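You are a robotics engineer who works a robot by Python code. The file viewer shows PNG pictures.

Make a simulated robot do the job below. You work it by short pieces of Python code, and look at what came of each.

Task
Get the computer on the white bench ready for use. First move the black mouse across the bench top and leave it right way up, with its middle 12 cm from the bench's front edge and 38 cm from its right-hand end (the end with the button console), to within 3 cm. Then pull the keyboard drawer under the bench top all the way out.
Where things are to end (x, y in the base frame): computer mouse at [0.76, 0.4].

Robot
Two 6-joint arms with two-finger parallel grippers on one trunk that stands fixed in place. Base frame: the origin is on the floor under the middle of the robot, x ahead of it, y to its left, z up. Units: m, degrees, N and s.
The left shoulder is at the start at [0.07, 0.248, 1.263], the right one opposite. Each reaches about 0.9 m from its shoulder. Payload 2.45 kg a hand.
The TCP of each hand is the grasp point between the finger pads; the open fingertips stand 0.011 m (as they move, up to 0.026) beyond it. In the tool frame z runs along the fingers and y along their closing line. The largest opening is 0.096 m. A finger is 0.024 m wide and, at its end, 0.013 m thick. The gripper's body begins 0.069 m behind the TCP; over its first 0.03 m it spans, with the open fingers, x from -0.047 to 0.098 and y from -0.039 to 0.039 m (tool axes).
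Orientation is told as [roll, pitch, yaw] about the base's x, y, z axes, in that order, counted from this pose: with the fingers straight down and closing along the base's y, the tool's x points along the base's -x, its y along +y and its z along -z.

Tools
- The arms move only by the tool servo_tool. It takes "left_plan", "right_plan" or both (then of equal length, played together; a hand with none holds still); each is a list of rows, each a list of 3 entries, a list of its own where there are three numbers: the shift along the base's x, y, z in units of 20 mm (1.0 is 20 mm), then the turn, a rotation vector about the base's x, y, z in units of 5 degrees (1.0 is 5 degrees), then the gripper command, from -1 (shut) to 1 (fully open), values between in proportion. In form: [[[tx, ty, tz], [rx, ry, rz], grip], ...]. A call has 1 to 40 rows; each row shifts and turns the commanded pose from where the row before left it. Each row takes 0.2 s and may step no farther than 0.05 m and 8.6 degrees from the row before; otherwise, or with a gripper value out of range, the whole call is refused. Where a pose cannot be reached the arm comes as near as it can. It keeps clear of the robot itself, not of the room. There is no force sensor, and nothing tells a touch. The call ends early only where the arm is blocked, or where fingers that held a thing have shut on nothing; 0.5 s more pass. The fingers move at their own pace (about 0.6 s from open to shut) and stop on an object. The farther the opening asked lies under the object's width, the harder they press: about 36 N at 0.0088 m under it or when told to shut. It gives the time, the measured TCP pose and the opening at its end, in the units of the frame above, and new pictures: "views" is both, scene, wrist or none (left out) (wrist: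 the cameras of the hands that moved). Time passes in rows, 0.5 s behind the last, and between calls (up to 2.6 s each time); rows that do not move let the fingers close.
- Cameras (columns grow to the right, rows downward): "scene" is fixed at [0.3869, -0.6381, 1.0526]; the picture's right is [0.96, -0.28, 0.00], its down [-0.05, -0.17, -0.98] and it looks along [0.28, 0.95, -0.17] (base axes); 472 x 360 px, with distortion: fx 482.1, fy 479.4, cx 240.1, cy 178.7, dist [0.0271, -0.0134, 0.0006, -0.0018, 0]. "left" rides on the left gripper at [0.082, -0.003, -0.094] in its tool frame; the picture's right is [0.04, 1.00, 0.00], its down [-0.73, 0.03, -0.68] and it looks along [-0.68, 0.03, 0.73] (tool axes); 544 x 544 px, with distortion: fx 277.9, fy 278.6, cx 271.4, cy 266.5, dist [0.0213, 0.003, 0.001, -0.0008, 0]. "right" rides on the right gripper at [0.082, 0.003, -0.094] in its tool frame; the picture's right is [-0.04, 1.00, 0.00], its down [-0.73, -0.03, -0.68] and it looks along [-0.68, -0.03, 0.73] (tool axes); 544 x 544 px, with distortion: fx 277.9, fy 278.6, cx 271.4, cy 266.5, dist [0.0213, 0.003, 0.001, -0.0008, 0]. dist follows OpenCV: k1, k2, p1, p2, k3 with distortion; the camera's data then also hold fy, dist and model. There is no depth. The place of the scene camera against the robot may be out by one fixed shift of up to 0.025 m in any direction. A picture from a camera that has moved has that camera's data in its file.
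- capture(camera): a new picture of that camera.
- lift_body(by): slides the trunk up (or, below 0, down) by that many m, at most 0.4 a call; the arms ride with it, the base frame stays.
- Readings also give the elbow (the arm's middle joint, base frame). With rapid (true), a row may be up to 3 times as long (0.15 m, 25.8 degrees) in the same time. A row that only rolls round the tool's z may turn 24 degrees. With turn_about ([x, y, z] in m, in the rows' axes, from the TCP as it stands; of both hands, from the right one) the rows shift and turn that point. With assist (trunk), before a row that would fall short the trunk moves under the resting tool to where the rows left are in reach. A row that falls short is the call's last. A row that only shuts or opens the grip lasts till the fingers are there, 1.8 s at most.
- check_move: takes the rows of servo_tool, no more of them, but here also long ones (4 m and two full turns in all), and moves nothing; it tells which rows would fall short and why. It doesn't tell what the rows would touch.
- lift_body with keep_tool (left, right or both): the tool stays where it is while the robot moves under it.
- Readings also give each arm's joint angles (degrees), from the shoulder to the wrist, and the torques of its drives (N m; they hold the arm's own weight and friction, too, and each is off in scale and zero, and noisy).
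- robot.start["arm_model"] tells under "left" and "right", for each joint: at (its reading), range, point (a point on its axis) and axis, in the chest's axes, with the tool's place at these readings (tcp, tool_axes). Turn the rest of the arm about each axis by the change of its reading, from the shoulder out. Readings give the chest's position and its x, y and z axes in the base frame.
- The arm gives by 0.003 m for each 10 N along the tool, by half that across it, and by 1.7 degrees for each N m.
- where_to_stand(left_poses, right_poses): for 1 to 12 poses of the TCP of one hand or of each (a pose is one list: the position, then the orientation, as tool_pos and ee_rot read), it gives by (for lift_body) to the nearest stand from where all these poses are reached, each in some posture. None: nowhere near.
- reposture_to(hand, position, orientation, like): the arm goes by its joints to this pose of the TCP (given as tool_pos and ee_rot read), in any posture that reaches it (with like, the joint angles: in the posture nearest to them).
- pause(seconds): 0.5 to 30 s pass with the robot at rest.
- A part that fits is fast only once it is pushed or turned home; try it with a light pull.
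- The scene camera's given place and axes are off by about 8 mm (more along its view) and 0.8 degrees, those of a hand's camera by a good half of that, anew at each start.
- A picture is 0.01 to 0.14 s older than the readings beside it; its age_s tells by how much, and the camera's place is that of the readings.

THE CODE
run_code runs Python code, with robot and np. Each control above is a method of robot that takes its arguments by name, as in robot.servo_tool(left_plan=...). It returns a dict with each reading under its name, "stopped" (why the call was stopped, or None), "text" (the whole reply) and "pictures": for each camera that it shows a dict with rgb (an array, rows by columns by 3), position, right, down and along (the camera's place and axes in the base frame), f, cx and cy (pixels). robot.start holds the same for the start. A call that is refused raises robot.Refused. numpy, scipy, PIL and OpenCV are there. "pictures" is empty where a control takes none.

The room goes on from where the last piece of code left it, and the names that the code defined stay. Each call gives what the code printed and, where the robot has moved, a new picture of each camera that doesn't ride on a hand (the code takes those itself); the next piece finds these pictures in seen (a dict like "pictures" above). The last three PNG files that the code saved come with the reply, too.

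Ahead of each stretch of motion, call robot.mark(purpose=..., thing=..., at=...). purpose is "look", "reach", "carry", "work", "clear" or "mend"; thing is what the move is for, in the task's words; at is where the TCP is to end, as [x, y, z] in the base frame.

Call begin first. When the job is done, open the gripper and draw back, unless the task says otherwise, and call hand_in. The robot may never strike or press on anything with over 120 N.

Request:
begin()

```text
The code runs in /workdir/runs/start0.
time: 0.0
left_tool_pos: [0.3936, 0.4881, 1.0507]
left_ee_rot: [0.0, -0.1, 0.0]
left_opening: 0.0959
left_joint angles: [169.8, 77.3, 0.0, 120.6, -84.4, -74.7, 31.0]
left_joint torques: [8.74, -14.78, 0.86, -0.39, -0.52, 0.3, -0.05]
left_elbow: [0.1145, 0.6155, 1.3336]
right_tool_pos: [0.6797, -0.2478, 1.0102]
right_ee_rot: [-0.1, 0.1, 0.0]
right_opening: 0.0962
right_joint angles: [116.2, 0.1, 0.0, 67.4, 0.0, -48.7, -0.1]
right_joint torques: [25.14, -0.29, 0.57, -5.2, 0.21, 0.44, 0.27]
right_elbow: [0.4235, -0.2498, 1.3982]
trunk travel left (down, up): [-0.747, 0.093]
chest position: [0.0047, 0.0033, 1.2621]
chest axes: [[1.0, 0.0, -0.0037], [0.0, 1.0, -0.0016], [0.0037, 0.0016, 1.0]]
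at 0 s; pictures: scene
```

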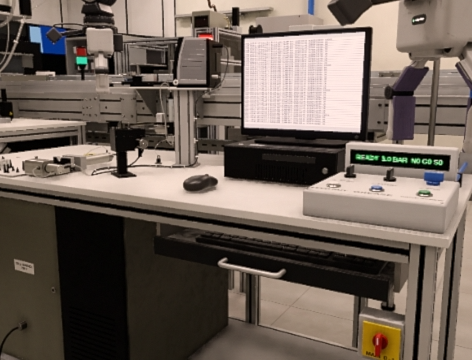

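```python
from PIL import Image
import cv2
print(robot.start.keys())
print(robot.start['arm_model'])
P={}
for c in ['scene','left','right']:
    r=robot.capture(camera=c)
    p=r['pictures'][c]; P[c]=p
    print(c,{k:v for k,v in p.items() if k!='rgb'})
    im=Image.fromarray(p['rgb']); im.resize((im.width*(3 if c=='scene' else 2),im.height*(3 if c=='scene' else 2)),Image.LANCZOS).save(c+'.png')
```

```text
dict_keys(['stopped', 'text', 'time', 'left_tool_pos', 'left_ee_rot', 'left_opening', 'left_joint angles', 'left_joint torques', 'left_elbow', 'right_tool_pos', 'right_ee_rot', 'right_opening', 'right_joint angles', 'right_joint torques', 'right_elbow', 'trunk travel left (down, up)', 'chest position', 'chest axes', 'pictures', 'arm_model'])
{'left': {'at': [169.82, 77.31, 0.0, 120.55, -84.43, -74.68, 30.97], 'range': [[-66.0, 170.0], [-23.0, 147.0], [0.0, 0.0], [2.0, 144.0], [-164.0, 164.0], [-115.0, 115.0], [-172.0, 172.0]], 'point': [[0.0654, 0.1739, 0.0008], [0.0654, 0.2463, 0.0009], [0.0697, 0.3562, 0.0254], [0.1102, 0.6127, 0.0774], [0.2093, 0.5894, 0.0546], [0.3846, 0.4846, -0.0004], [0.385, 0.4847, -0.0554]], 'axis': [[0.0, -1.0, -0.0016], [-0.9849, -0.0003, 0.1732], [0.0, 0.0, 0.0], [-0.169, 0.2212, -0.9605], [-0.8288, 0.4955, 0.2599], [-0.5145, -0.8575, -0.006], [-0.0069, -0.0028, 1.0]], 'slides': [False, False, False, False, False, False, False], 'tcp': [0.3861, 0.4851, -0.207], 'tool_axes': [[-1.0, 0.0, -0.0069], [0.0, 1.0, 0.0028], [0.0069, 0.0028, -1.0]]}, 'right': {'at': [116.17, 0.08, 0.0, 67.36, 0.0, -48.67, -0.07], 'range': [[-66.0, 170.0], [-23.0, 147.0], [0.0, 0.0], [2.0, 144.0], [-164.0, 164.0], [-115.0, 115.0], [-172.0, 172.0]], 'point': [[0.0654, -0.1779, 0.0002], [0.0654, -0.2502, 0.0001], [0.1664, -0.2504, 0.0502], [0.4158, -0.2509, 0.1393],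 [0.5113, -0.2509, 0.0974], [0.6711, -0.2508, -0.0413], [0.6714, -0.2507, -0.0963]], 'axis': [[0.0, -1.0, -0.0016], [0.4444, 0.0014, -0.8958], [0.0, 0.0, 0.0], [0.0012, 1.0, 0.0022], [0.755, 0.0005, -0.6557], [-0.0012, -1.0, -0.0022], [0.0062, 0.0022, -1.0]], 'slides': [False, False, False, False, False, False, False], 'tcp': [0.6724, -0.2504, -0.2479], 'tool_axes': [[-1.0, 0.0001, -0.0062], [0.0, 1.0, 0.0022], [0.0062, 0.0022, -1.0]]}}
scene {'position': array([ 0.3869, -0.6381,  1.0526]), 'right': array([ 0.9597, -0.281 ,  0.    ]), 'down': array([-0.0485, -0.1656, -0.985 ]), 'along': array([ 0.2768,  0.9453, -0.1725]), 'f': 482.1, 'cx': 240.1, 'cy': 178.7, 'fy': 479.4, 'dist': array([ 0.0271, -0.0134,  0.0006, -0.0018,  0.    ]), 'model': 'radial', 'age_s': 0.116}
left {'position': array([0.3115, 0.4846, 1.1441]), 'right': array([-4.020e-02,  9.992e-01, -3.000e-04]), 'down': array([0.7336, 0.0297, 0.6789]), 'along': array([ 0.6783,  0.0271, -0.7342]), 'f': 277.9, 'cx': 271.4, 'cy': 266.5, 'fy': 278.6, 'dist': array([ 0.0213,  0.003 ,  0.001 , -0.0008,  0.    ]), 'model': 'radial', 'age_s': 0.126}
right {'position': array([ 0.598 , -0.2457,  1.103 ]), 'right': array([3.960e-02, 9.992e-01, 2.000e-04]), 'down': array([ 0.7339, -0.0292,  0.6787]), 'along': array([ 0.6781, -0.0267, -0.7345]), 'f': 277.9, 'cx': 271.4, 'cy': 266.5, 'fy': 278.6, 'dist': array([ 0.0213,  0.003 ,  0.001 , -0.0008,  0.    ]), 'model': 'radial', 'age_s': 0.129}
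at 0 s; pictures: scene.png, left.png, right.png
```

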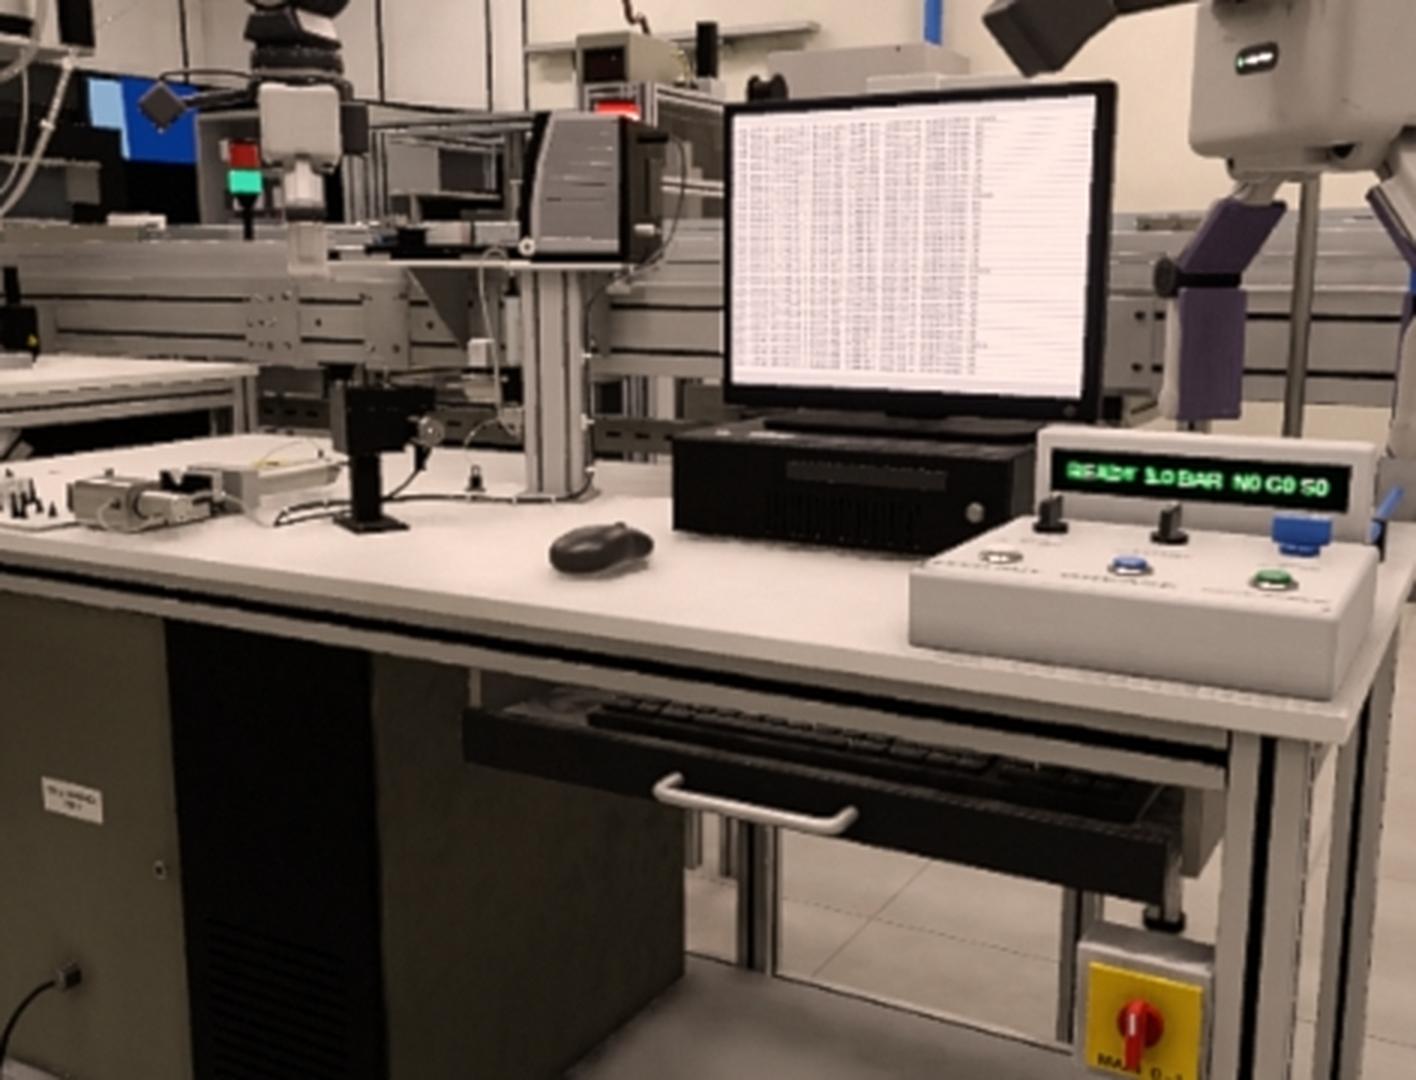

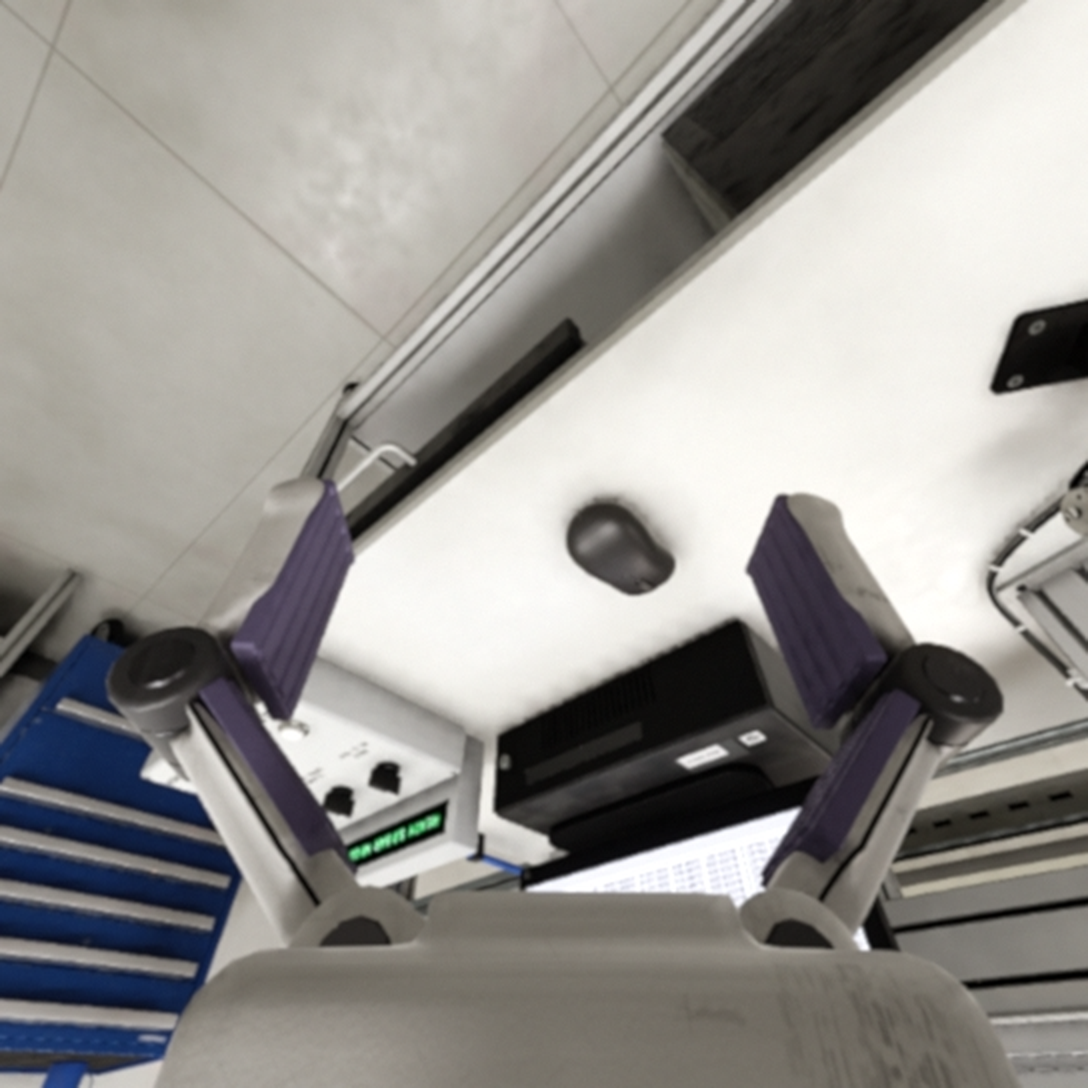

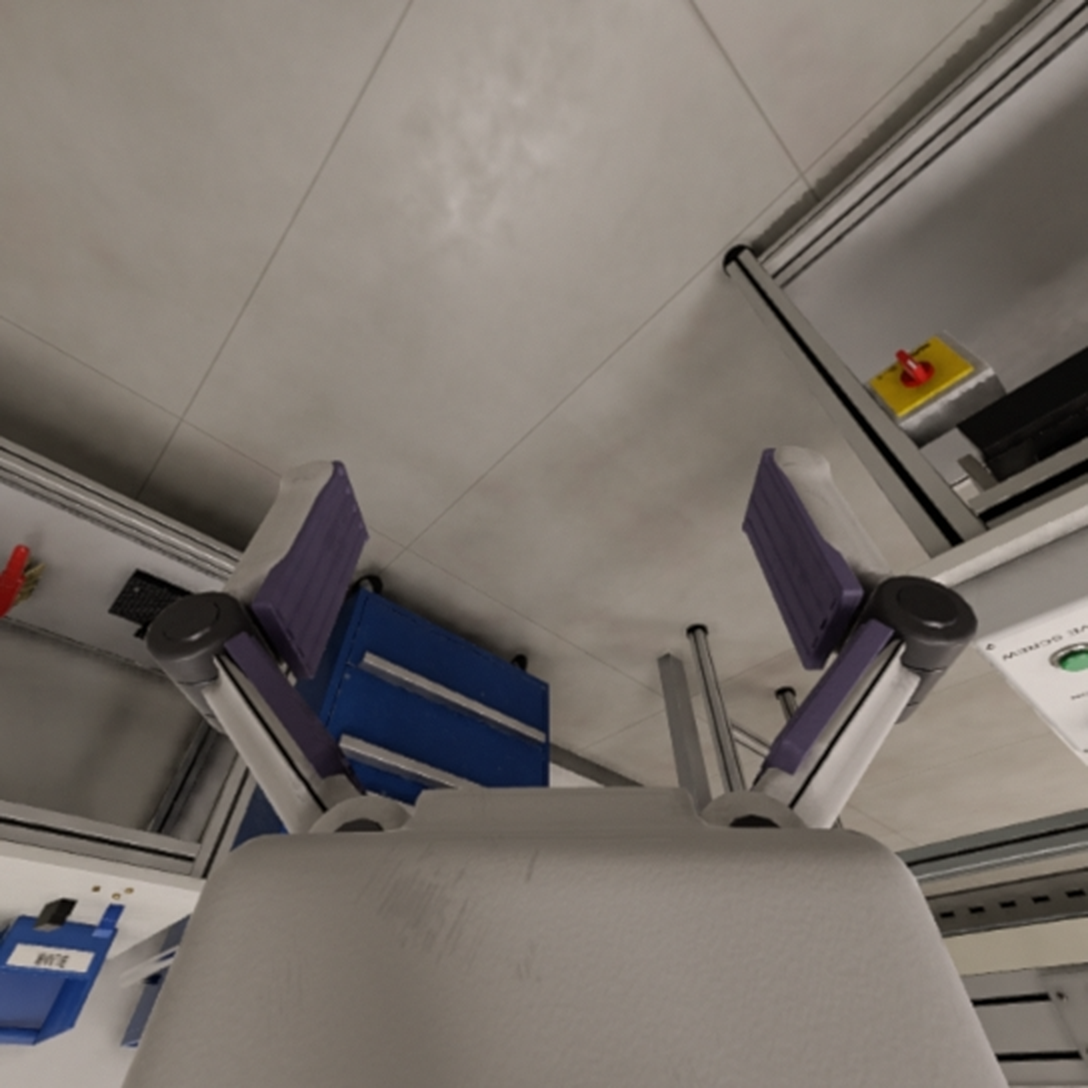

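```python
def K(p): return np.array([[p['f'],0,p['cx']],[0,p['fy'],p['cy']],[0,0,1]])
def ray(p,u,v):
    x,y=cv2.undistortPoints(np.array([[[u,v]]],float),K(p),np.array(p['dist']))[0,0]
    d=x*p['right']+y*p['down']+p['along']; return np.array(p['position']),d/np.linalg.norm(d)
def proj(p,X):
    X=np.atleast_2d(X)-p['position']; c=np.stack([X@p['right'],X@p['down'],X@p['along']],1)
    return cv2.projectPoints(c,np.zeros(3),np.zeros(3),K(p),np.array(p['dist']))[0][:,0]
def tri(*rs):
    A=np.zeros((3,3));b=np.zeros(3)
    for o,d in rs:
        M=np.eye(3)-np.outer(d,d);A+=M;b+=M@o
    X=np.linalg.solve(A,b)
    return X.round(4),[round(float(np.linalg.norm(np.cross(X-o,d))),4) for o,d in rs]
def onz(p,u,v,z):
    o,d=ray(p,u,v); return (o+d*(z-o[2])/d[2]).round(4)
def crop(p,x0,y0,x1,y1,s,name,gam=1):
    a=p['rgb'][y0:y1,x0:x1]
    a=(255*(a/255.)**gam).astype(np.uint8)
    a=cv2.resize(a,None,fx=s,fy=s,interpolation=cv2.INTER_CUBIC)
    Image.fromarray(a).save(name)
S,L,Rr=P['scene'],P['left'],P['right']
s3=lambda u,v:((u+.5)/3-.5,(v+.5)/3-.5)
s2=lambda u,v:((u+.5)/2-.5,(v+.5)/2-.5)
print('mouse',tri(ray(S,*s3(601,548)),ray(L,*s2(620,548))))
print('PC bottom left front',tri(ray(S,*s3(673,530)),ray(L,*s2(740,619))))
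print('pc button',tri(ray(S,*s3(975,513)),ray(L,*s2(505,762))))
print('white button',tri(ray(S,*s3(1001,556)),ray(L,*s2(291,730))))
print('handle left root',tri(ray(S,*s3(678,778)),ray(L,*s2(413,462))))
print('drawer top left',tri(ray(S,*s3(465,709)),ray(L,*s2(581,341))))
print('drawer bottom left',tri(ray(S,*s3(465,760)),ray(L,*s2(570,319))))
print('green button',tri(ray(S,*s3(1273,577)),ray(Rr,*s2(1078,660))))
print('red switch',tri(ray(S,*s3(1140,1022)),ray(Rr,*s2(917,374))))
print('black plate corner',tri(ray(S,*s3(410,528)),ray(L,*s2(993,391))))
crop(S,140,150,320,300,6,'a.png',.7)
crop(L,150,140,370,330,5,'b.png',.8)
```

```text
mouse (array([0.6262, 0.5589, 0.8261]), [0.0055, 0.0055])
PC bottom left front (array([0.7233, 0.6867, 0.8162]), [0.0051, 0.0051])
pc button (array([0.9332, 0.466 , 0.8579]), [0.0034, 0.0034])
white button (array([0.8489, 0.2524, 0.8655]), [0.0015, 0.0015])
handle left root (array([0.6457, 0.3667, 0.6854]), [0.0021, 0.0021])
drawer top left (array([0.5053, 0.523 , 0.7063]), [0.0025, 0.0025])
drawer bottom left (array([0.5036, 0.5154, 0.6653]), [0.0021, 0.0021])
green button (array([0.9594, 0.1182, 0.8695]), [0.0077, 0.0077])
red switch (array([0.8792, 0.1122, 0.5869]), [0.0054, 0.0054])
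black plate corner (array([0.4833, 0.7823, 0.816 ]), [0.0044, 0.0044])
at 0 s; pictures: a.png, b.png
```

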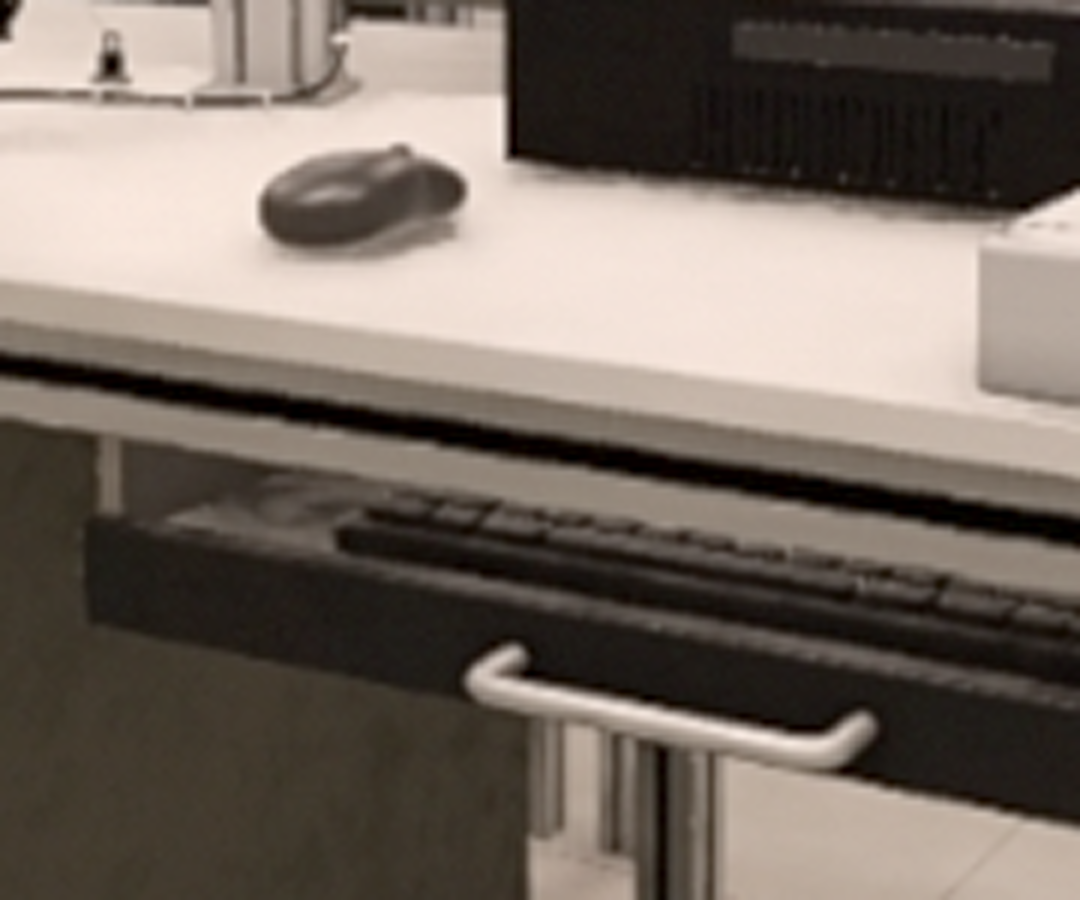

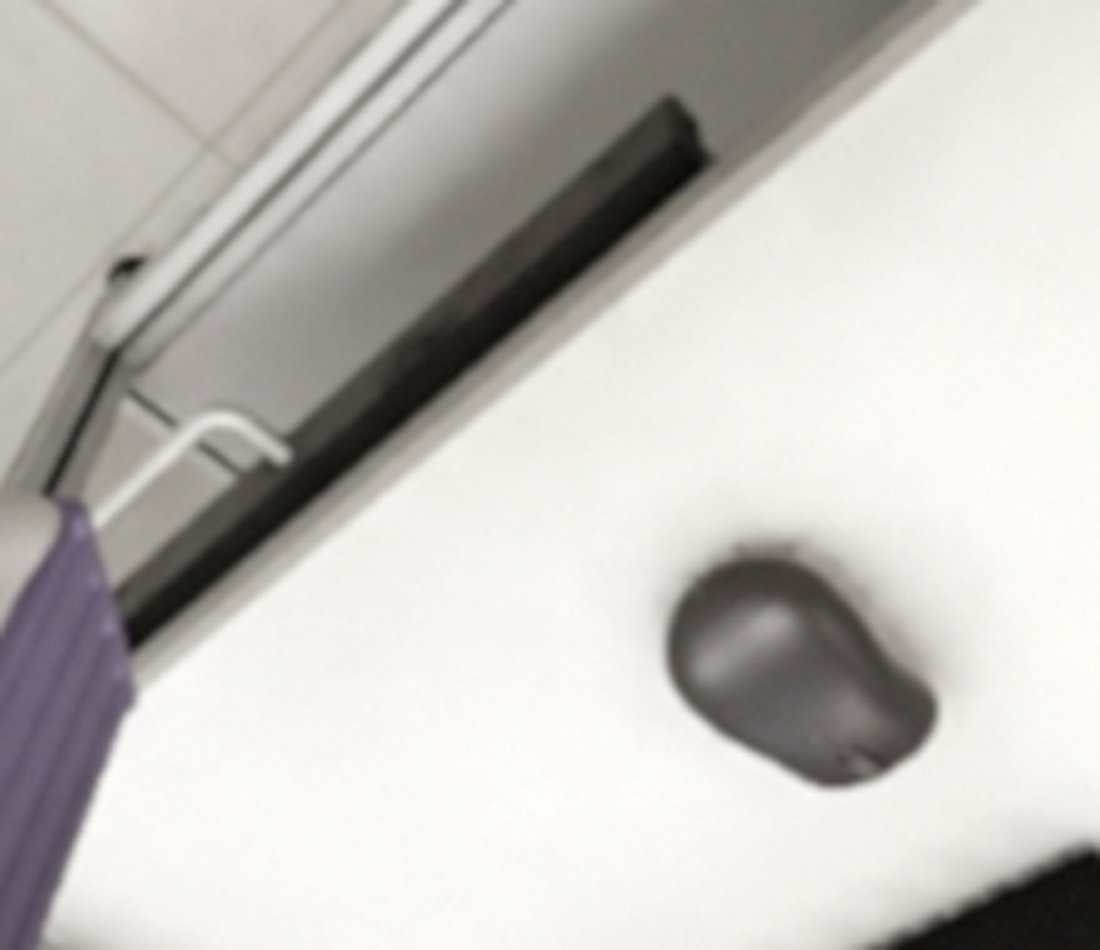

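```python
for z in (0.80,0.81,0.82):
    e=[onz(L,*s2(*q),z) for q in [(355,556),(700,262),(1028,0)]]
    e2=[onz(S,*s3(*q),z) for q in [(0,531),(420,590),(960,660),(1348,710),(1416,560)]]
    print(z,e,np.degrees(np.arctan2(*(e[2]-e[0])[[1,0]])));print('  ',e2,np.degrees(np.arctan2(*(e2[0]-e2[3])[[1,0]])))
def ortho(p,z,x0,x1,y0,y1,res,name,marks=(),gam=1):
    xs=np.arange(x1,x0,-res);ys=np.arange(y1,y0,-res)
    X,Y=np.meshgrid(xs,ys,indexing='ij')
    uv=proj(p,np.stack([X.ravel(),Y.ravel(),np.full(X.size,z)],1)).reshape(*X.shape,2).astype(np.float32)
    a=cv2.remap((255*(p['rgb']/255.)**gam).astype(np.uint8),uv[...,0],uv[...,1],cv2.INTER_CUBIC).copy()
    g=0.05
    for x in np.arange(np.ceil(x0/g)*g,x1,g):
        r=int((x1-x)/res);cv2.line(a,(0,r),(a.shape[1],r),(0,160,255),1);cv2.putText(a,'x%.2f'%x,(2,r-2),0,.4,(255,0,0))
    for y in np.arange(np.ceil(y0/g)*g,y1,g):
        c=int((y1-y)/res);cv2.line(a,(c,0),(c,a.shape[0]),(0,160,255),1);cv2.putText(a,'%.2f'%y,(c+2,12),0,.4,(255,0,0))
    for m in marks: cv2.circle(a,(int((y1-m[1])/res),int((x1-m[0])/res)),4,(255,0,0),-1)
    Image.fromarray(a).save(name)
ortho(L,0.81,0.3,1.05,0.05,0.9,0.001,'a.png',[(0.76,0.4)])
ortho(L,0.828,0.52,0.74,0.45,0.67,0.0003,'b.png')
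```

```text
0.8 [array([0.6626, 0.3341, 0.8   ]), array([0.4122, 0.5794, 0.8   ]), array([0.303, 0.697, 0.8  ])] 134.73830483379098
   [array([0.0902, 0.9912, 0.8   ]), array([0.4784, 0.5698, 0.8   ]), array([0.8112, 0.2328, 0.8   ]), array([0.9834, 0.0613, 0.8   ]), array([1.3754, 0.4478, 0.8   ])] 133.84676038737794
0.81 [array([0.6524, 0.3385, 0.81  ]), array([0.4093, 0.5767, 0.81  ]), array([0.3032, 0.6908, 0.81  ])] 134.74680575864713
   [array([0.1019, 0.9267, 0.81  ]), array([0.4748, 0.5219, 0.81  ]), array([0.7944, 0.1984, 0.81  ]), array([0.9598, 0.0336, 0.81  ]), array([1.3363, 0.4048, 0.81  ])] 133.8483496144561
0.82 [array([0.6422, 0.3429, 0.82  ]), array([0.4064, 0.5739, 0.82  ]), array([0.3035, 0.6847, 0.82  ])] 134.73899237641416
   [array([0.1137, 0.8622, 0.82  ]), array([0.4711, 0.4741, 0.82  ]), array([0.7776, 0.1639, 0.82  ]), array([0.9362, 0.0059, 0.82  ]), array([1.2971, 0.3618, 0.82  ])] 133.8465953410815
at 0 s; pictures: a.png, b.png
```

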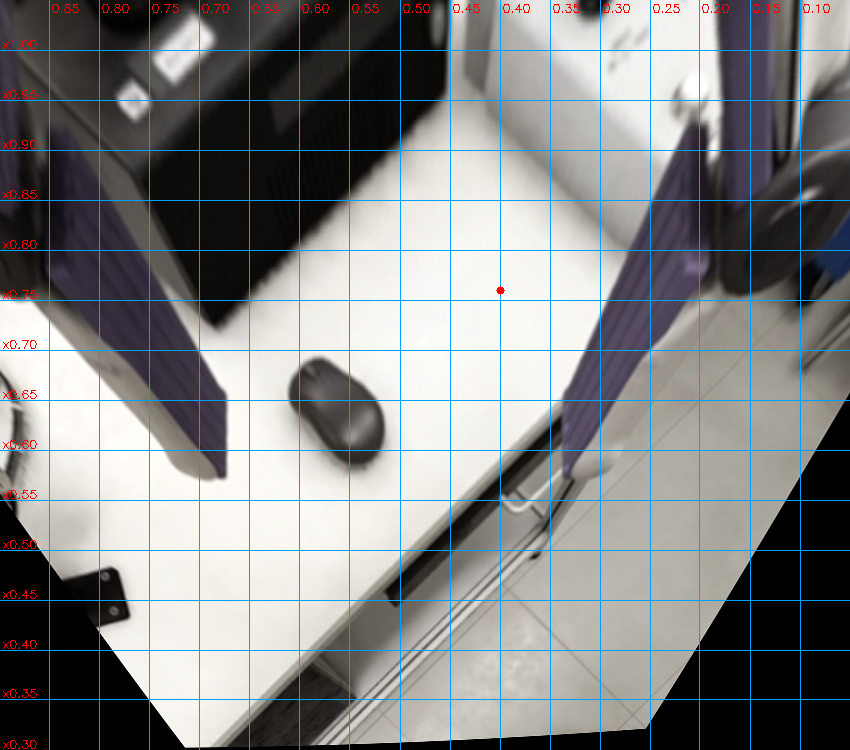

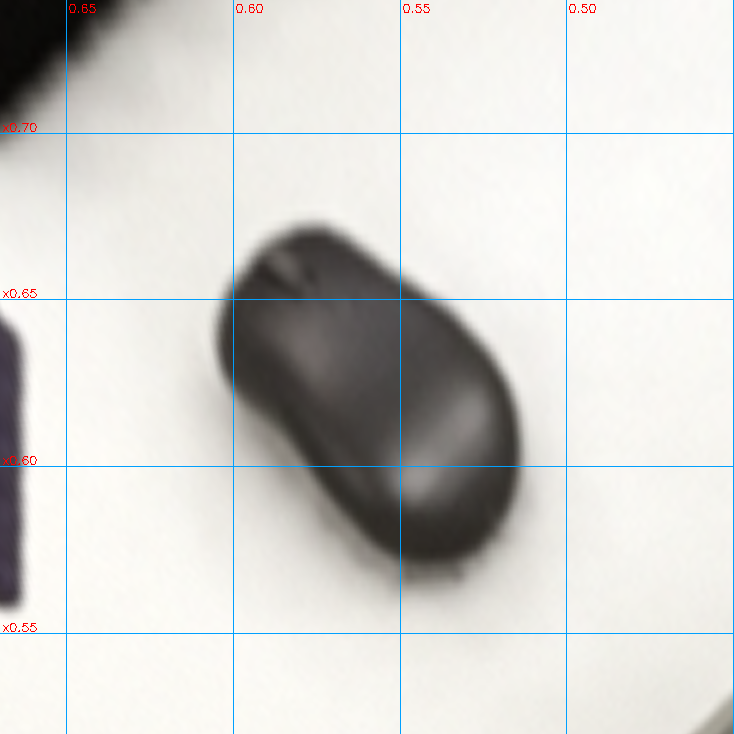

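```python
from scipy.spatial.transform import Rotation as Ro, Slerp
from scipy.optimize import least_squares
R0=np.diag([-1.,1,-1])
def rpy2R(e): return Ro.from_euler('xyz',e,degrees=True).as_matrix()@R0
def R2rpy(R): return Ro.from_matrix(R@R0.T).as_euler('xyz',degrees=True)
AM=robot.start['arm_model']
def fk(h,q,chest):
    m=AM[h];R=np.eye(3);t=np.zeros(3);pts=[]
    for i in range(7):
        a=np.array(m['axis'][i]);p=np.array(m['point'][i]);pts.append(R@p+t+chest)
        if np.linalg.norm(a)<.5: continue
        Ri=Ro.from_rotvec(a/np.linalg.norm(a)*np.radians(q[i]-m['at'][i])).as_matrix()
        t=t+R@(p-Ri@p);R=R@Ri
    return R@np.array(m['tcp'])+t+chest,R@np.array(m['tool_axes']).T,np.array(pts)
idx=[0,1,3,4,5,6]
def ik(h,pos,R,chest,q0):
    rg=np.array(AM[h]['range'])[idx]
    def f(x):
        q=np.zeros(7);q[idx]=x;p,Rr_,_=fk(h,q,chest)
        return np.r_[p-pos,0.2*Ro.from_matrix(Rr_@R.T).as_rotvec()]
    s=least_squares(f,np.clip(np.array(q0)[idx],rg[:,0]+.1,rg[:,1]-.1),bounds=(rg[:,0],rg[:,1]))
    q=np.zeros(7);q[idx]=s.x;return q,np.linalg.norm(s.fun)
ch0=np.array(robot.start['chest position'])
for pit in (0,-15,-25,-35):
    print(pit,robot.where_to_stand(left_poses=[[0.62,0.559,0.83,0,pit,42],[0.76,0.4,0.83,0,pit,42],[0.76,0.4,0.9,0,pit,42]])['text'])
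    for dz in (0,-.15):
        for p in ([0.62,0.559,0.83],[0.76,0.4,0.83]):
            q,e=ik('left',p,rpy2R([0,pit,42]),ch0+[0,0,dz],AM['left']['at']);print('  ',dz,q.round(0),round(e,4),fk('left',q,ch0+[0,0,dz])[2][3].round(2))
# handle
for q in [(678,778),(657,791),(838,828),(853,812)]: print(onz(S,*s3(*q),0.687))
for q in [(413,462),(388,445),(338,489)]: print(onz(L,*s2(*q),0.685))
```

```text
0 by: None
   0 [ 87.  29.   0.  38.   2. -50.  12.] 0.0 [0.4  0.43 1.21]
   0 [ 170.  140.    0.  107. -144.  -46.   55.] 0.2993 [0.05 0.49 0.98]
   -0.15 [ 170.   94.    0.  103. -100.  -53.   56.] 0.1577 [0.1  0.62 1.08]
   -0.15 [ 88.  12.   0.  10.   0. -75.  30.] 0.0143 [0.44 0.33 1.07]
-15 by: None
   0 [ 96.  30.   0.  61. -18. -21.  28.] 0.0 [0.4  0.43 1.27]
   0 [ 170.  146.    0.  108. -161.  -43.   53.] 0.2807 [0.05 0.46 0.95]
   -0.15 [ 170.   97.    0.  106. -116.  -51.   62.] 0.1377 [0.09 0.62 1.06]
   -0.15 [101.  10.   0.  41. -13. -48.  39.] 0.0 [0.44 0.32 1.16]
-25 by: -0.2
   0 [ 98.  29.   0.  70. -75.  -9.  85.] 0.0 [0.4  0.43 1.28]
   0 [ 170.  147.    0.  107. -164.  -40.   51.] 0.2694 [0.05 0.45 0.95]
   -0.15 [122.  35.   0.  84. -72. -22.  74.] 0.0 [0.35 0.46 1.25]
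   -0.15 [106.   9.   0.  55. -30. -33.  55.] 0.0 [0.43 0.31 1.19]
-35 by: -0.2
   0 [  98.   29.    0.   76. -141.  -18.  152.] 0.0 [0.4  0.43 1.28]
   0 [ 170.  147.    0.  106. -164.  -36.   47.] 0.2608 [0.05 0.45 0.95]
   -0.15 [ 122.   35.    0.   91. -115.  -23.  116.] 0.0 [0.35 0.46 1.25]
   -0.15 [108.   8.   0.  64. -58. -25.  84.] 0.0 [0.43 0.3  1.2 ]
[0.6471 0.3656 0.687 ]
[0.6253 0.3426 0.687 ]
[0.7259 0.237  0.687 ]
[0.7468 0.2625 0.687 ]
[0.6434 0.3669 0.685 ]
[0.6241 0.3449 0.685 ]
[0.6811 0.2848 0.685 ]
at 0 s; pictures: scene
```

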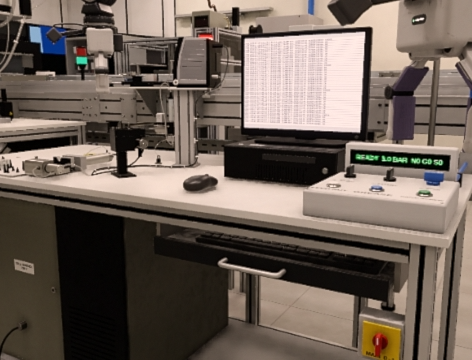

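```python
n=np.array([1,1,0])/2**.5; tl=np.array([-1,1,0])/2**.5
H=np.array([0.672,0.29,0.685])
def Rh(down,side,yawoff=0):
    z=n*np.cos(np.radians(down))+np.array([0,0,-1])*np.sin(np.radians(down))
    x=side*tl; y=np.cross(z,x)
    R=np.stack([x,y,z],1)
    return Ro.from_rotvec(y*np.radians(yawoff)).as_matrix()@R
for h in ('left','right'):
  for down in (10,30):
    for side in (1,-1):
        R=Rh(down,side);e=R2rpy(R)
        poses=[list(H-n*d)+list(e) for d in (0,0.1,0.2,0.3,0.35)]
        print(h,down,side,e.round(0),robot.where_to_stand(**{h+'_poses':poses})['text'])
        for dz in (0,-.15,-.3):
            q=AM[h]['at'];out=[]
            for d in (0,.15,.3):
                q,er=ik(h,H-n*d,R,ch0+[0,0,dz],q);out.append((q[idx].round(0).astype(int).tolist(),round(er,3)))
            print('    ',dz,out)
```

```text
left 10 1 [ 80.   0. -45.] by: None
     0 [([45, -8, 10, -121, -60, 57], np.float64(0.021)), ([47, -19, 30, -119, -81, 67], np.float64(0.0)), ([23, -23, 2, -134, -86, 60], np.float64(0.051))]
     -0.15 [([170, 147, 110, -164, -29, -59], np.float64(0.239)), ([165, 147, 125, -164, -44, -54], np.float64(0.265)), ([151, 147, 138, -164, -43, -53], np.float64(0.313))]
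     -0.3 [([103, -15, 91, -118, -71, 81], np.float64(0.0)), ([101, -23, 107, -124, -83, 99], np.float64(0.077)), ([89, -23, 120, -140, -115, 112], np.float64(0.177))]
left 10 -1 [-80.   0. 135.] by: None
     0 [([170, 147, 98, -154, -26, 114], np.float64(0.289)), ([161, 147, 111, -151, -33, 115], np.float64(0.315)), ([149, 147, 123, -151, -33, 116], np.float64(0.36))]
     -0.15 [([170, 147, 110, -164, -29, 121], np.float64(0.239)), ([165, 147, 125, -164, -44, 126], np.float64(0.265)), ([151, 147, 138, -164, -43, 127], np.float64(0.313))]
     -0.3 [([170, 147, 119, -164, -28, 118], np.float64(0.231)), ([170, 147, 136, -164, -52, 125], np.float64(0.235)), ([160, 147, 144, -164, -48, 124], np.float64(0.286))]
left 30 1 [ 60.   0. -45.] by: None
     0 [([60, -8, 32, -110, -49, 58], np.float64(0.0)), ([65, -20, 58, -111, -64, 77], np.float64(0.0)), ([54, -23, 59, -126, -77, 89], np.float64(0.083))]
     -0.15 [([170, 147, 114, -164, -41, -47], np.float64(0.227)), ([170, 147, 125, -155, -60, -46], np.float64(0.244)), ([157, 147, 140, -153, -61, -42], np.float64(0.291))]
     -0.3 [([112, -13, 95, -112, -47, 74], np.float64(0.0)), ([119, -23, 114, -128, -43, 101], np.float64(0.069)), ([116, -23, 135, -164, -67, 132], np.float64(0.172))]
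left 30 -1 [-60.   0. 135.] by: None
     0 [([170, 147, 100, -151, -36, 122], np.float64(0.271)), ([165, 147, 111, -145, -47, 124], np.float64(0.292)), ([153, 147, 124, -145, -48, 127], np.float64(0.336))]
     -0.15 [([170, 147, 114, -164, -41, 133], np.float64(0.227)), ([170, 147, 126, -155, -60, 134], np.float64(0.244)), ([157, 147, 140, -153, -61, 138], np.float64(0.291))]
     -0.3 [([112, -13, 95, 68, 47, 74], np.float64(0.0)), ([119, -23, 114, 52, 43, 101], np.float64(0.069)), ([119, -23, 136, 12, 63, 134], np.float64(0.172))]
right 10 1 [ 80.   0. -45.] by: None
     0 [([47, -23, 8, 125, -34, -66], np.float64(0.136)), ([38, -23, 8, 140, -43, -85], np.float64(0.018)), ([54, -19, 62, 154, -81, -103], np.float64(0.0))]
     -0.15 [([54, -23, 6, 115, -40, -52], np.float64(0.104)), ([41, -23, 2, 130, -52, -73], np.float64(0.079)), ([29, -18, 2, 136, -78, -83], np.float64(0.144))]
     -0.3 [([64, -23, 2, 103, -45, -32], np.float64(0.121)), ([52, -23, 2, 121, -60, -57], np.float64(0.154)), ([38, -20, 2, 135, -88, -77], np.float64(0.228))]
right 10 -1 [-80.   0. 135.] by: None
     0 [([47, -23, 8, -55, 34, -66], np.float64(0.136)), ([38, -23, 9, -40, 43, -85], np.float64(0.018)), ([54, -19, 62, -26, 81, -103], np.float64(0.0))]
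     -0.15 [([54, -23, 6, -65, 40, -52], np.float64(0.104)), ([41, -23, 2, -50, 52, -73], np.float64(0.079)), ([29, -17, 2, -44, 78, -83], np.float64(0.144))]
     -0.3 [([71, -23, 2, 76, -44, -172], np.float64(0.141)), ([68, -23, 2, 72, -52, -172], np.float64(0.183)), ([65, -15, 2, 74, -79, -172], np.float64(0.276))]
right 30 1 [ 60.   0. -45.] by: None
     0 [([49, -23, 8, 107, -26, -46], np.float64(0.134)), ([39, -23, 2, 118, -25, -61], np.float64(0.033)), ([27, -17, 2, 132, -47, -81], np.float64(0.095))]
     -0.15 [([58, -23, 5, 90, -33, -23], np.float64(0.116)), ([49, -23, 2, 97, -35, -35], np.float64(0.114)), ([33, -16, 2, 124, -65, -70], np.float64(0.191))]
     -0.3 [([70, -23, 2, 73, -44, 3], np.float64(0.135)), ([70, -23, 2, 60, -55, 15], np.float64(0.172)), ([69, -18, 2, 57, -79, 15], np.float64(0.264))]
right 30 -1 [-60.   0. 135.] by: None
     0 [([49, -23, 8, -73, 26, -46], np.float64(0.134)), ([39, -23, 2, -62, 25, -61], np.float64(0.033)), ([27, -17, 2, -48, 47, -81], np.float64(0.095))]
     -0.15 [([57, -23, 5, -90, 33, -23], np.float64(0.116)), ([49, -23, 2, -83, 35, -35], np.float64(0.114)), ([33, -16, 2, -56, 65, -70], np.float64(0.191))]
     -0.3 [([71, -23, 2, 70, -44, -172], np.float64(0.135)), ([70, -23, 2, 60, -55, -165], np.float64(0.172)), ([69, -18, 2, 57, -79, -166], np.float64(0.264))]
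at 0 s; pictures: scene
```

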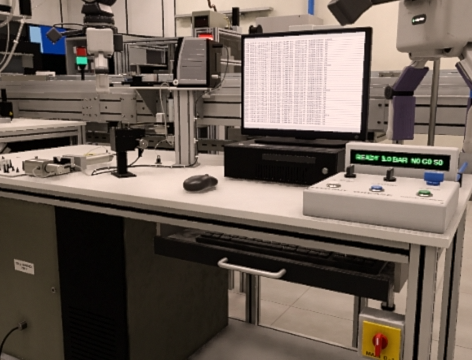

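```python
def fkJ(h,q,chest):
    m=AM[h];R=np.eye(3);t=np.zeros(3);pts=[];ax=[]
    for i in idx:
        a=np.array(m['axis'][i]);a=a/np.linalg.norm(a);p=np.array(m['point'][i]);pts.append(R@p+t+chest);ax.append(R@a)
        Ri=cv2.Rodrigues(a*np.radians(q[i]-m['at'][i]))[0]
        t=t+R@(p-Ri@p);R=R@Ri
    P_=R@np.array(m['tcp'])+t+chest;ax=np.array(ax);pts=np.array(pts)
    return P_,R@np.array(m['tool_axes']).T,np.vstack([np.cross(ax,P_-pts).T,0.2*ax.T])
def ik(h,pos,R,chest,q0):
    q=np.array(q0,float)
    for it in range(80):
        p,Rc,J=fkJ(h,q,chest)
        e=np.r_[pos-p,0.2*Ro.from_matrix(R@Rc.T).as_rotvec()]
        if np.linalg.norm(e)<2e-5:break
        d=np.degrees(np.linalg.solve(J.T@J+1e-5*np.eye(6),J.T@e));d*=min(1,12/np.abs(d).max())
        q[idx]+=d;q[3]=max(q[3],12)
    return q,np.linalg.norm(e)
qs=[96,20,0,61,-18,-30,28]
fm=lambda q,e:str(q[idx].round(0).astype(int).tolist())+('' if e<1e-3 else ' !%.3f'%e)
for dz in (0,-.05,-.1):
  for pit in (-20,-25,-30,-35):
    q=qs;o=[]
    for p in ([0.58,0.523,0.93],[0.62,0.559,0.83],[0.69,0.48,0.87],[0.755,0.4,0.85],[0.76,0.4,0.83]):
        q,e=ik('left',np.array(p),rpy2R([0,pit,42]),ch0+[0,0,dz],q);o.append(fm(q,e))
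    print(dz,pit,*o)
H=np.array([0.675,0.29,0.685])
def Rh(down,side,off=0):
    z0=n*np.cos(np.radians(down))+np.array([0,0,-1])*np.sin(np.radians(down))
    y=np.cross(z0,side*tl); z=z0*np.cos(np.radians(off))-tl*np.sin(np.radians(off))
    return np.stack([np.cross(y,z),y,z],1)
for dz in (0.08,0,-.1):
  for down,off in ((0,35),(20,30),(20,40),(40,20),(40,30),(60,0),(60,15),(60,25)):
    q=[70,0,0,50,-60,-30,-100];o=[]
    for d in (0,.15,.25,.3,.35):
        q,e=ik('left',H-n*d,Rh(down,-1,off),ch0+[0,0,dz],q);o.append(fm(q,e))
    print(dz,down,off,*o)
```

```text
0 -20 [119, 34, 91, -81, -19, 85] [97, 30, 66, -36, -13, 45] [98, 19, 59, -28, -23, 47] [86, 9, 32, -17, -38, 45] [77, 9, 17, -13, -44, 42]
0 -25 [119, 34, 94, -105, -20, 110] [98, 29, 70, -75, -9, 85] [100, 19, 64, -47, -17, 66] [88, 8, 41, -28, -30, 56] [83, 8, 32, -24, -33, 52]
0 -30 [119, 34, 97, -125, -23, 129] [98, 29, 74, -120, -12, 130] [100, 18, 68, -75, -15, 95] [90, 8, 46, -43, -24, 71] [85, 7, 39, -38, -26, 67]
0 -35 [118, 33, 100, -138, -29, 142] [98, 29, 76, -141, -18, 152] [100, 17, 71, -103, -17, 123] [90, 7, 50, -62, -22, 91] [86, 7, 44, -57, -23, 85]
-0.05 -20 [126, 36, 94, -76, -24, 79] [106, 32, 72, -46, -16, 52] [106, 20, 65, -31, -25, 49] [94, 9, 43, -19, -36, 46] [90, 9, 36, -17, -38, 45]
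-0.05 -25 [127, 36, 97, -96, -24, 98] [106, 31, 76, -77, -13, 84] [107, 19, 69, -49, -20, 66] [96, 9, 49, -30, -29, 57] [92, 8, 44, -28, -31, 55]
-0.05 -30 [127, 36, 100, -114, -26, 116] [106, 31, 80, -112, -14, 119] [107, 19, 73, -74, -17, 91] [98, 8, 54, -45, -25, 72] [94, 8, 49, -42, -25, 70]
-0.05 -35 [126, 35, 103, -129, -30, 131] [106, 31, 83, -134, -19, 141] [107, 18, 76, -99, -18, 117] [98, 7, 58, -64, -22, 91] [94, 7, 53, -61, -23, 89]
-0.1 -20 [133, 37, 95, -71, -29, 72] [113, 33, 77, -51, -20, 55] [112, 21, 68, -33, -28, 49] [101, 10, 49, -21, -37, 47] [98, 10, 44, -19, -38, 46]
-0.1 -25 [134, 37, 99, -87, -28, 88] [114, 33, 81, -75, -17, 79] [113, 20, 73, -49, -23, 64] [103, 9, 55, -31, -31, 57] [100, 9, 50, -29, -31, 56]
-0.1 -30 [134, 37, 102, -104, -29, 104] [114, 33, 84, -103, -17, 107] [114, 20, 77, -69, -20, 85] [104, 8, 59, -45, -26, 71] [101, 8, 56, -43, -26, 70]
-0.1 -35 [134, 37, 105, -119, -32, 119] [114, 33, 87, -125, -21, 129] [114, 19, 80, -92, -20, 109] [105, 8, 63, -62, -24, 89] [102, 7, 60, -61, -24, 87]
0.08 0 35 [17, 0, 12, -167, -44, -99] !0.288 [14, -8, 12, -167, -59, -105] !0.183 [10, -14, 12, -167, -67, -109] !0.166 [17, -17, 15, -166, -82, -108] !0.234 [7, -20, 12, -168, -77, -113] !0.098
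0.08 20 30 [27, -1, 12, -155, -31, -97] !0.177 [41, -10, 29, -157, -65, -92] [40, -17, 40, -152, -77, -92] [38, -20, 40, -150, -81, -94] [34, -23, 39, -149, -84, -96]
0.08 20 40 [26, 2, 12, -177, -32, -76] !0.171 [40, -7, 31, -170, -66, -84] [40, -14, 43, -165, -79, -87] [38, -17, 44, -163, -83, -89] [35, -21, 43, -161, -86, -91]
0.08 40 20 [39, -1, 12, -124, -19, -117] !0.026 [56, -12, 52, -144, -52, -85] [55, -20, 59, -139, -62, -83] [53, -24, 60, -136, -65, -83] [50, -28, 60, -132, -69, -84]
0.08 40 30 [45, 1, 15, -168, -26, -73] !0.094 [56, -9, 54, -161, -55, -74] [54, -17, 62, -154, -66, -75] [52, -21, 63, -150, -70, -75] [50, -25, 63, -147, -73, -77]
0.08 60 0 [45, -3, 12, -37, -38, -198] !0.088 [63, -13, 47, -92, -30, -127] [64, -22, 58, -100, -36, -109] [63, -26, 60, -100, -39, -105] [62, -31, 61, -98, -43, -102]
0.08 60 15 [50, 1, 12, -42, -12, -191] !0.101 [65, -10, 58, -142, -29, -80] [65, -19, 68, -138, -39, -75] [64, -24, 70, -135, -43, -73] [62, -28, 71, -131, -46, -73]
0.08 60 25 [51, 3, 16, -211, -3, -22] [64, -7, 61, -167, -35, -60] [64, -16, 71, -158, -46, -61] [63, -21, 73, -153, -50, -61] [61, -26, 74, -149, -54, -61]
0 0 35 [37, 0, 12, -169, -60, -95] !0.161 [48, -10, 46, -163, -89, -97] [46, -17, 53, -158, -99, -99] [43, -21, 53, -156, -103, -100] [40, -24, 52, -154, -106, -103]
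0 20 30 [58, -1, 43, -164, -58, -84] [61, -12, 66, -155, -79, -83] [58, -21, 71, -147, -88, -83] [56, -26, 71, -143, -91, -84] [53, -30, 70, -139, -94, -85]
0 20 40 [57, 3, 42, -179, -60, -75] [60, -9, 67, -169, -82, -80] [57, -17, 73, -160, -91, -81] [55, -22, 74, -156, -95, -82] [52, -26, 73, -152, -97, -83]
0 40 20 [69, -2, 55, -153, -40, -83] [72, -15, 76, -145, -58, -76] [70, -25, 81, -136, -65, -73] [68, -31, 82, -131, -68, -73] [66, -36, 82, -126, -70, -73]
0 40 30 [68, 2, 56, -173, -44, -68] [71, -11, 78, -161, -64, -69] [68, -22, 84, -151, -72, -67] [67, -27, 85, -146, -75, -67] [64, -32, 85, -140, -77, -67]
0 60 0 [71, -3, 41, -68, -24, -160] [79, -16, 70, -102, -29, -111] [80, -27, 78, -103, -34, -97] [79, -32, 80, -100, -35, -93] [78, -38, 81, -96, -37, -91]
0 60 15 [75, 1, 54, -142, -14, -90] [80, -12, 79, -147, -33, -70] [79, -24, 87, -141, -41, -64] [79, -30, 89, -136, -43, -62] [77, -36, 90, -131, -45, -61]
0 60 25 [74, 4, 57, -185, -21, -50] [78, -9, 82, -168, -42, -55] [77, -20, 90, -158, -50, -53] [76, -27, 92, -153, -53, -52] [75, -33, 93, -147, -56, -51]
-0.1 0 35 [67, 0, 61, -170, -84, -91] [68, -13, 79, -158, -102, -90] [65, -23, 83, -147, -109, -89] [62, -28, 84, -142, -112, -89] [60, -33, 83, -138, -114, -90]
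-0.1 20 30 [78, -1, 74, -166, -69, -81] [78, -16, 91, -151, -85, -77] [75, -29, 95, -138, -91, -73] [74, -35, 95, -132, -92, -72] [72, -41, 94, -126, -93, -72]
-0.1 20 40 [77, 3, 74, -180, -72, -76] [76, -11, 92, -166, -90, -76] [74, -24, 97, -153, -97, -73] [72, -30, 98, -146, -99, -71] [70, -37, 97, -140, -100, -71]
-0.1 40 20 [87, -2, 79, -156, -45, -78] [88, -19, 96, -144, -59, -69] [88, -34, 101, -132, -62, -63] [87, -42, 102, -125, -62, -61] [87, -50, 102, -118, -60, -60]
-0.1 40 30 [86, 2, 80, -174, -50, -68] [86, -14, 98, -159, -67, -63] [85, -29, 104, -147, -73, -57] [84, -37, 105, -140, -73, -55] [83, -46, 105, -132, -72, -53]
-0.1 60 0 [90, -4, 66, -81, -22, -145] [96, -20, 88, -103, -26, -104] [97, -34, 96, -102, -26, -90] [98, -42, 98, -96, -24, -86] [100, -51, 98, -88, -22, -87]
-0.1 60 15 [92, 1, 75, -150, -18, -81] [96, -15, 97, -151, -33, -62] [97, -31, 104, -144, -37, -51] [97, -40, 106, -140, -37, -46] [98, -50, 107, -134, -34, -42]
-0.1 60 25 [91, 4, 78, -183, -25, -53] [94, -12, 100, -169, -44, -51] [94, -27, 108, -159, -50, -43] [94, -36, 110, -153, -51, -38] [94, -46, 111, -147, -50, -34]
at 0 s; pictures: none, as the robot has not moved
```

```python
ST=robot.start
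def cur(h='left'): return np.array(ST[h+'_tool_pos']),rpy2R(ST[h+'_ee_rot'])
def rows_from(ps,Rs,gs,p0,Rp):
    rows=[]
    for p,R,g in zip(ps,Rs,gs):
        rows.append([((p-p0)/0.02).tolist(),(np.degrees(Ro.from_matrix(R@Rp.T).as_rotvec())/5).tolist(),float(g)]);p0,Rp=p,R
    return rows
def bez(cp,s):
    cp=np.array(cp,float)
    while len(cp)>1: cp=cp[:-1]*(1-s)+cp[1:]*s
    return cp[0]
def path(ctrl,R1,N,g0,g1=None,start=None):
    p0,Rp=start or cur(); g1=g0 if g1 is None else g1
    t=np.arange(1,N+1)/N; s=np.clip(0.5-0.5*np.cos(np.pi*t),0,1)
    R1=Rp if R1 is None else R1
    sl=Slerp([0,1],Ro.from_matrix([Rp,R1]))
    return rows_from([bez([p0]+list(ctrl),x) for x in s],sl(s).as_matrix(),g0+(g1-g0)*s,p0,Rp)
def go(rows,views='wrist',**k):
    global ST
    ST=robot.servo_tool(left_plan=rows,views=views,**k)
    print('stopped',ST['stopped'],{k:v for k,v in ST.items() if k.startswith('left') or k in('time','chest position')})
    return ST['pictures']
Rg=rpy2R([0,-25,42]); M=np.array([0.62,0.559,0.83])
pre=M-0.10*Rg[:,2]
rows=path([pre+[-0.05,-0.03,0.06],pre],Rg,11,1)
chk=rows+rows_from([M,M+[0,0,.04],np.array([.76,.4,.87]),np.array([.76,.4,.83])],[Rg]*4,[1]*4,pre,Rg)
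c=robot.check_move(left_plan=chk);print(c['text'])
```

```text
every row is in reach
at 0 s; pictures: scene
```

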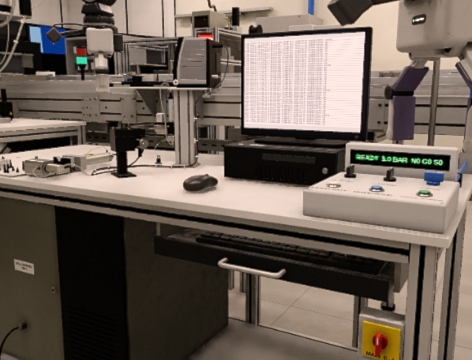

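```python
robot.mark(purpose='reach',thing='black mouse',at=M.tolist())
L2=go(rows)['left']
crop(L2,0,0,544,544,2,'left.png')
ortho(L2,0.828,0.52,0.74,0.45,0.67,0.0003,'b.png')
print({k:v for k,v in L2.items() if k!='rgb'})
```

```text
stopped None {'time': 2.8, 'left_tool_pos': [0.5895, 0.5328, 0.9213], 'left_ee_rot': [0.0, -24.7, 42.0], 'left_opening': 0.0959, 'left_joint angles': [117.7, 34.7, 0.0, 91.7, -102.5, -18.6, 106.1], 'left_joint torques': [18.41, -4.28, 0.8, -3.39, -0.62, 0.1, -0.07], 'left_elbow': [0.3573, 0.4594, 1.3778], "left joints allow a turn about the tool's z of": [280.0, -70.0], 'chest position': [0.0063, 0.001, 1.2634]}
{'position': array([0.5068, 0.4555, 0.9717]), 'right': array([-0.6955,  0.7183, -0.0187]), 'down': array([0.2632, 0.2788, 0.9236]), 'along': array([ 0.6686,  0.6375, -0.383 ]), 'f': 277.9, 'cx': 271.4, 'cy': 266.5, 'fy': 278.6, 'dist': array([ 0.0213,  0.003 ,  0.001 , -0.0008,  0.    ]), 'model': 'radial', 'age_s': 0.11}
at 3 s; pictures: scene, left.png, b.png
```

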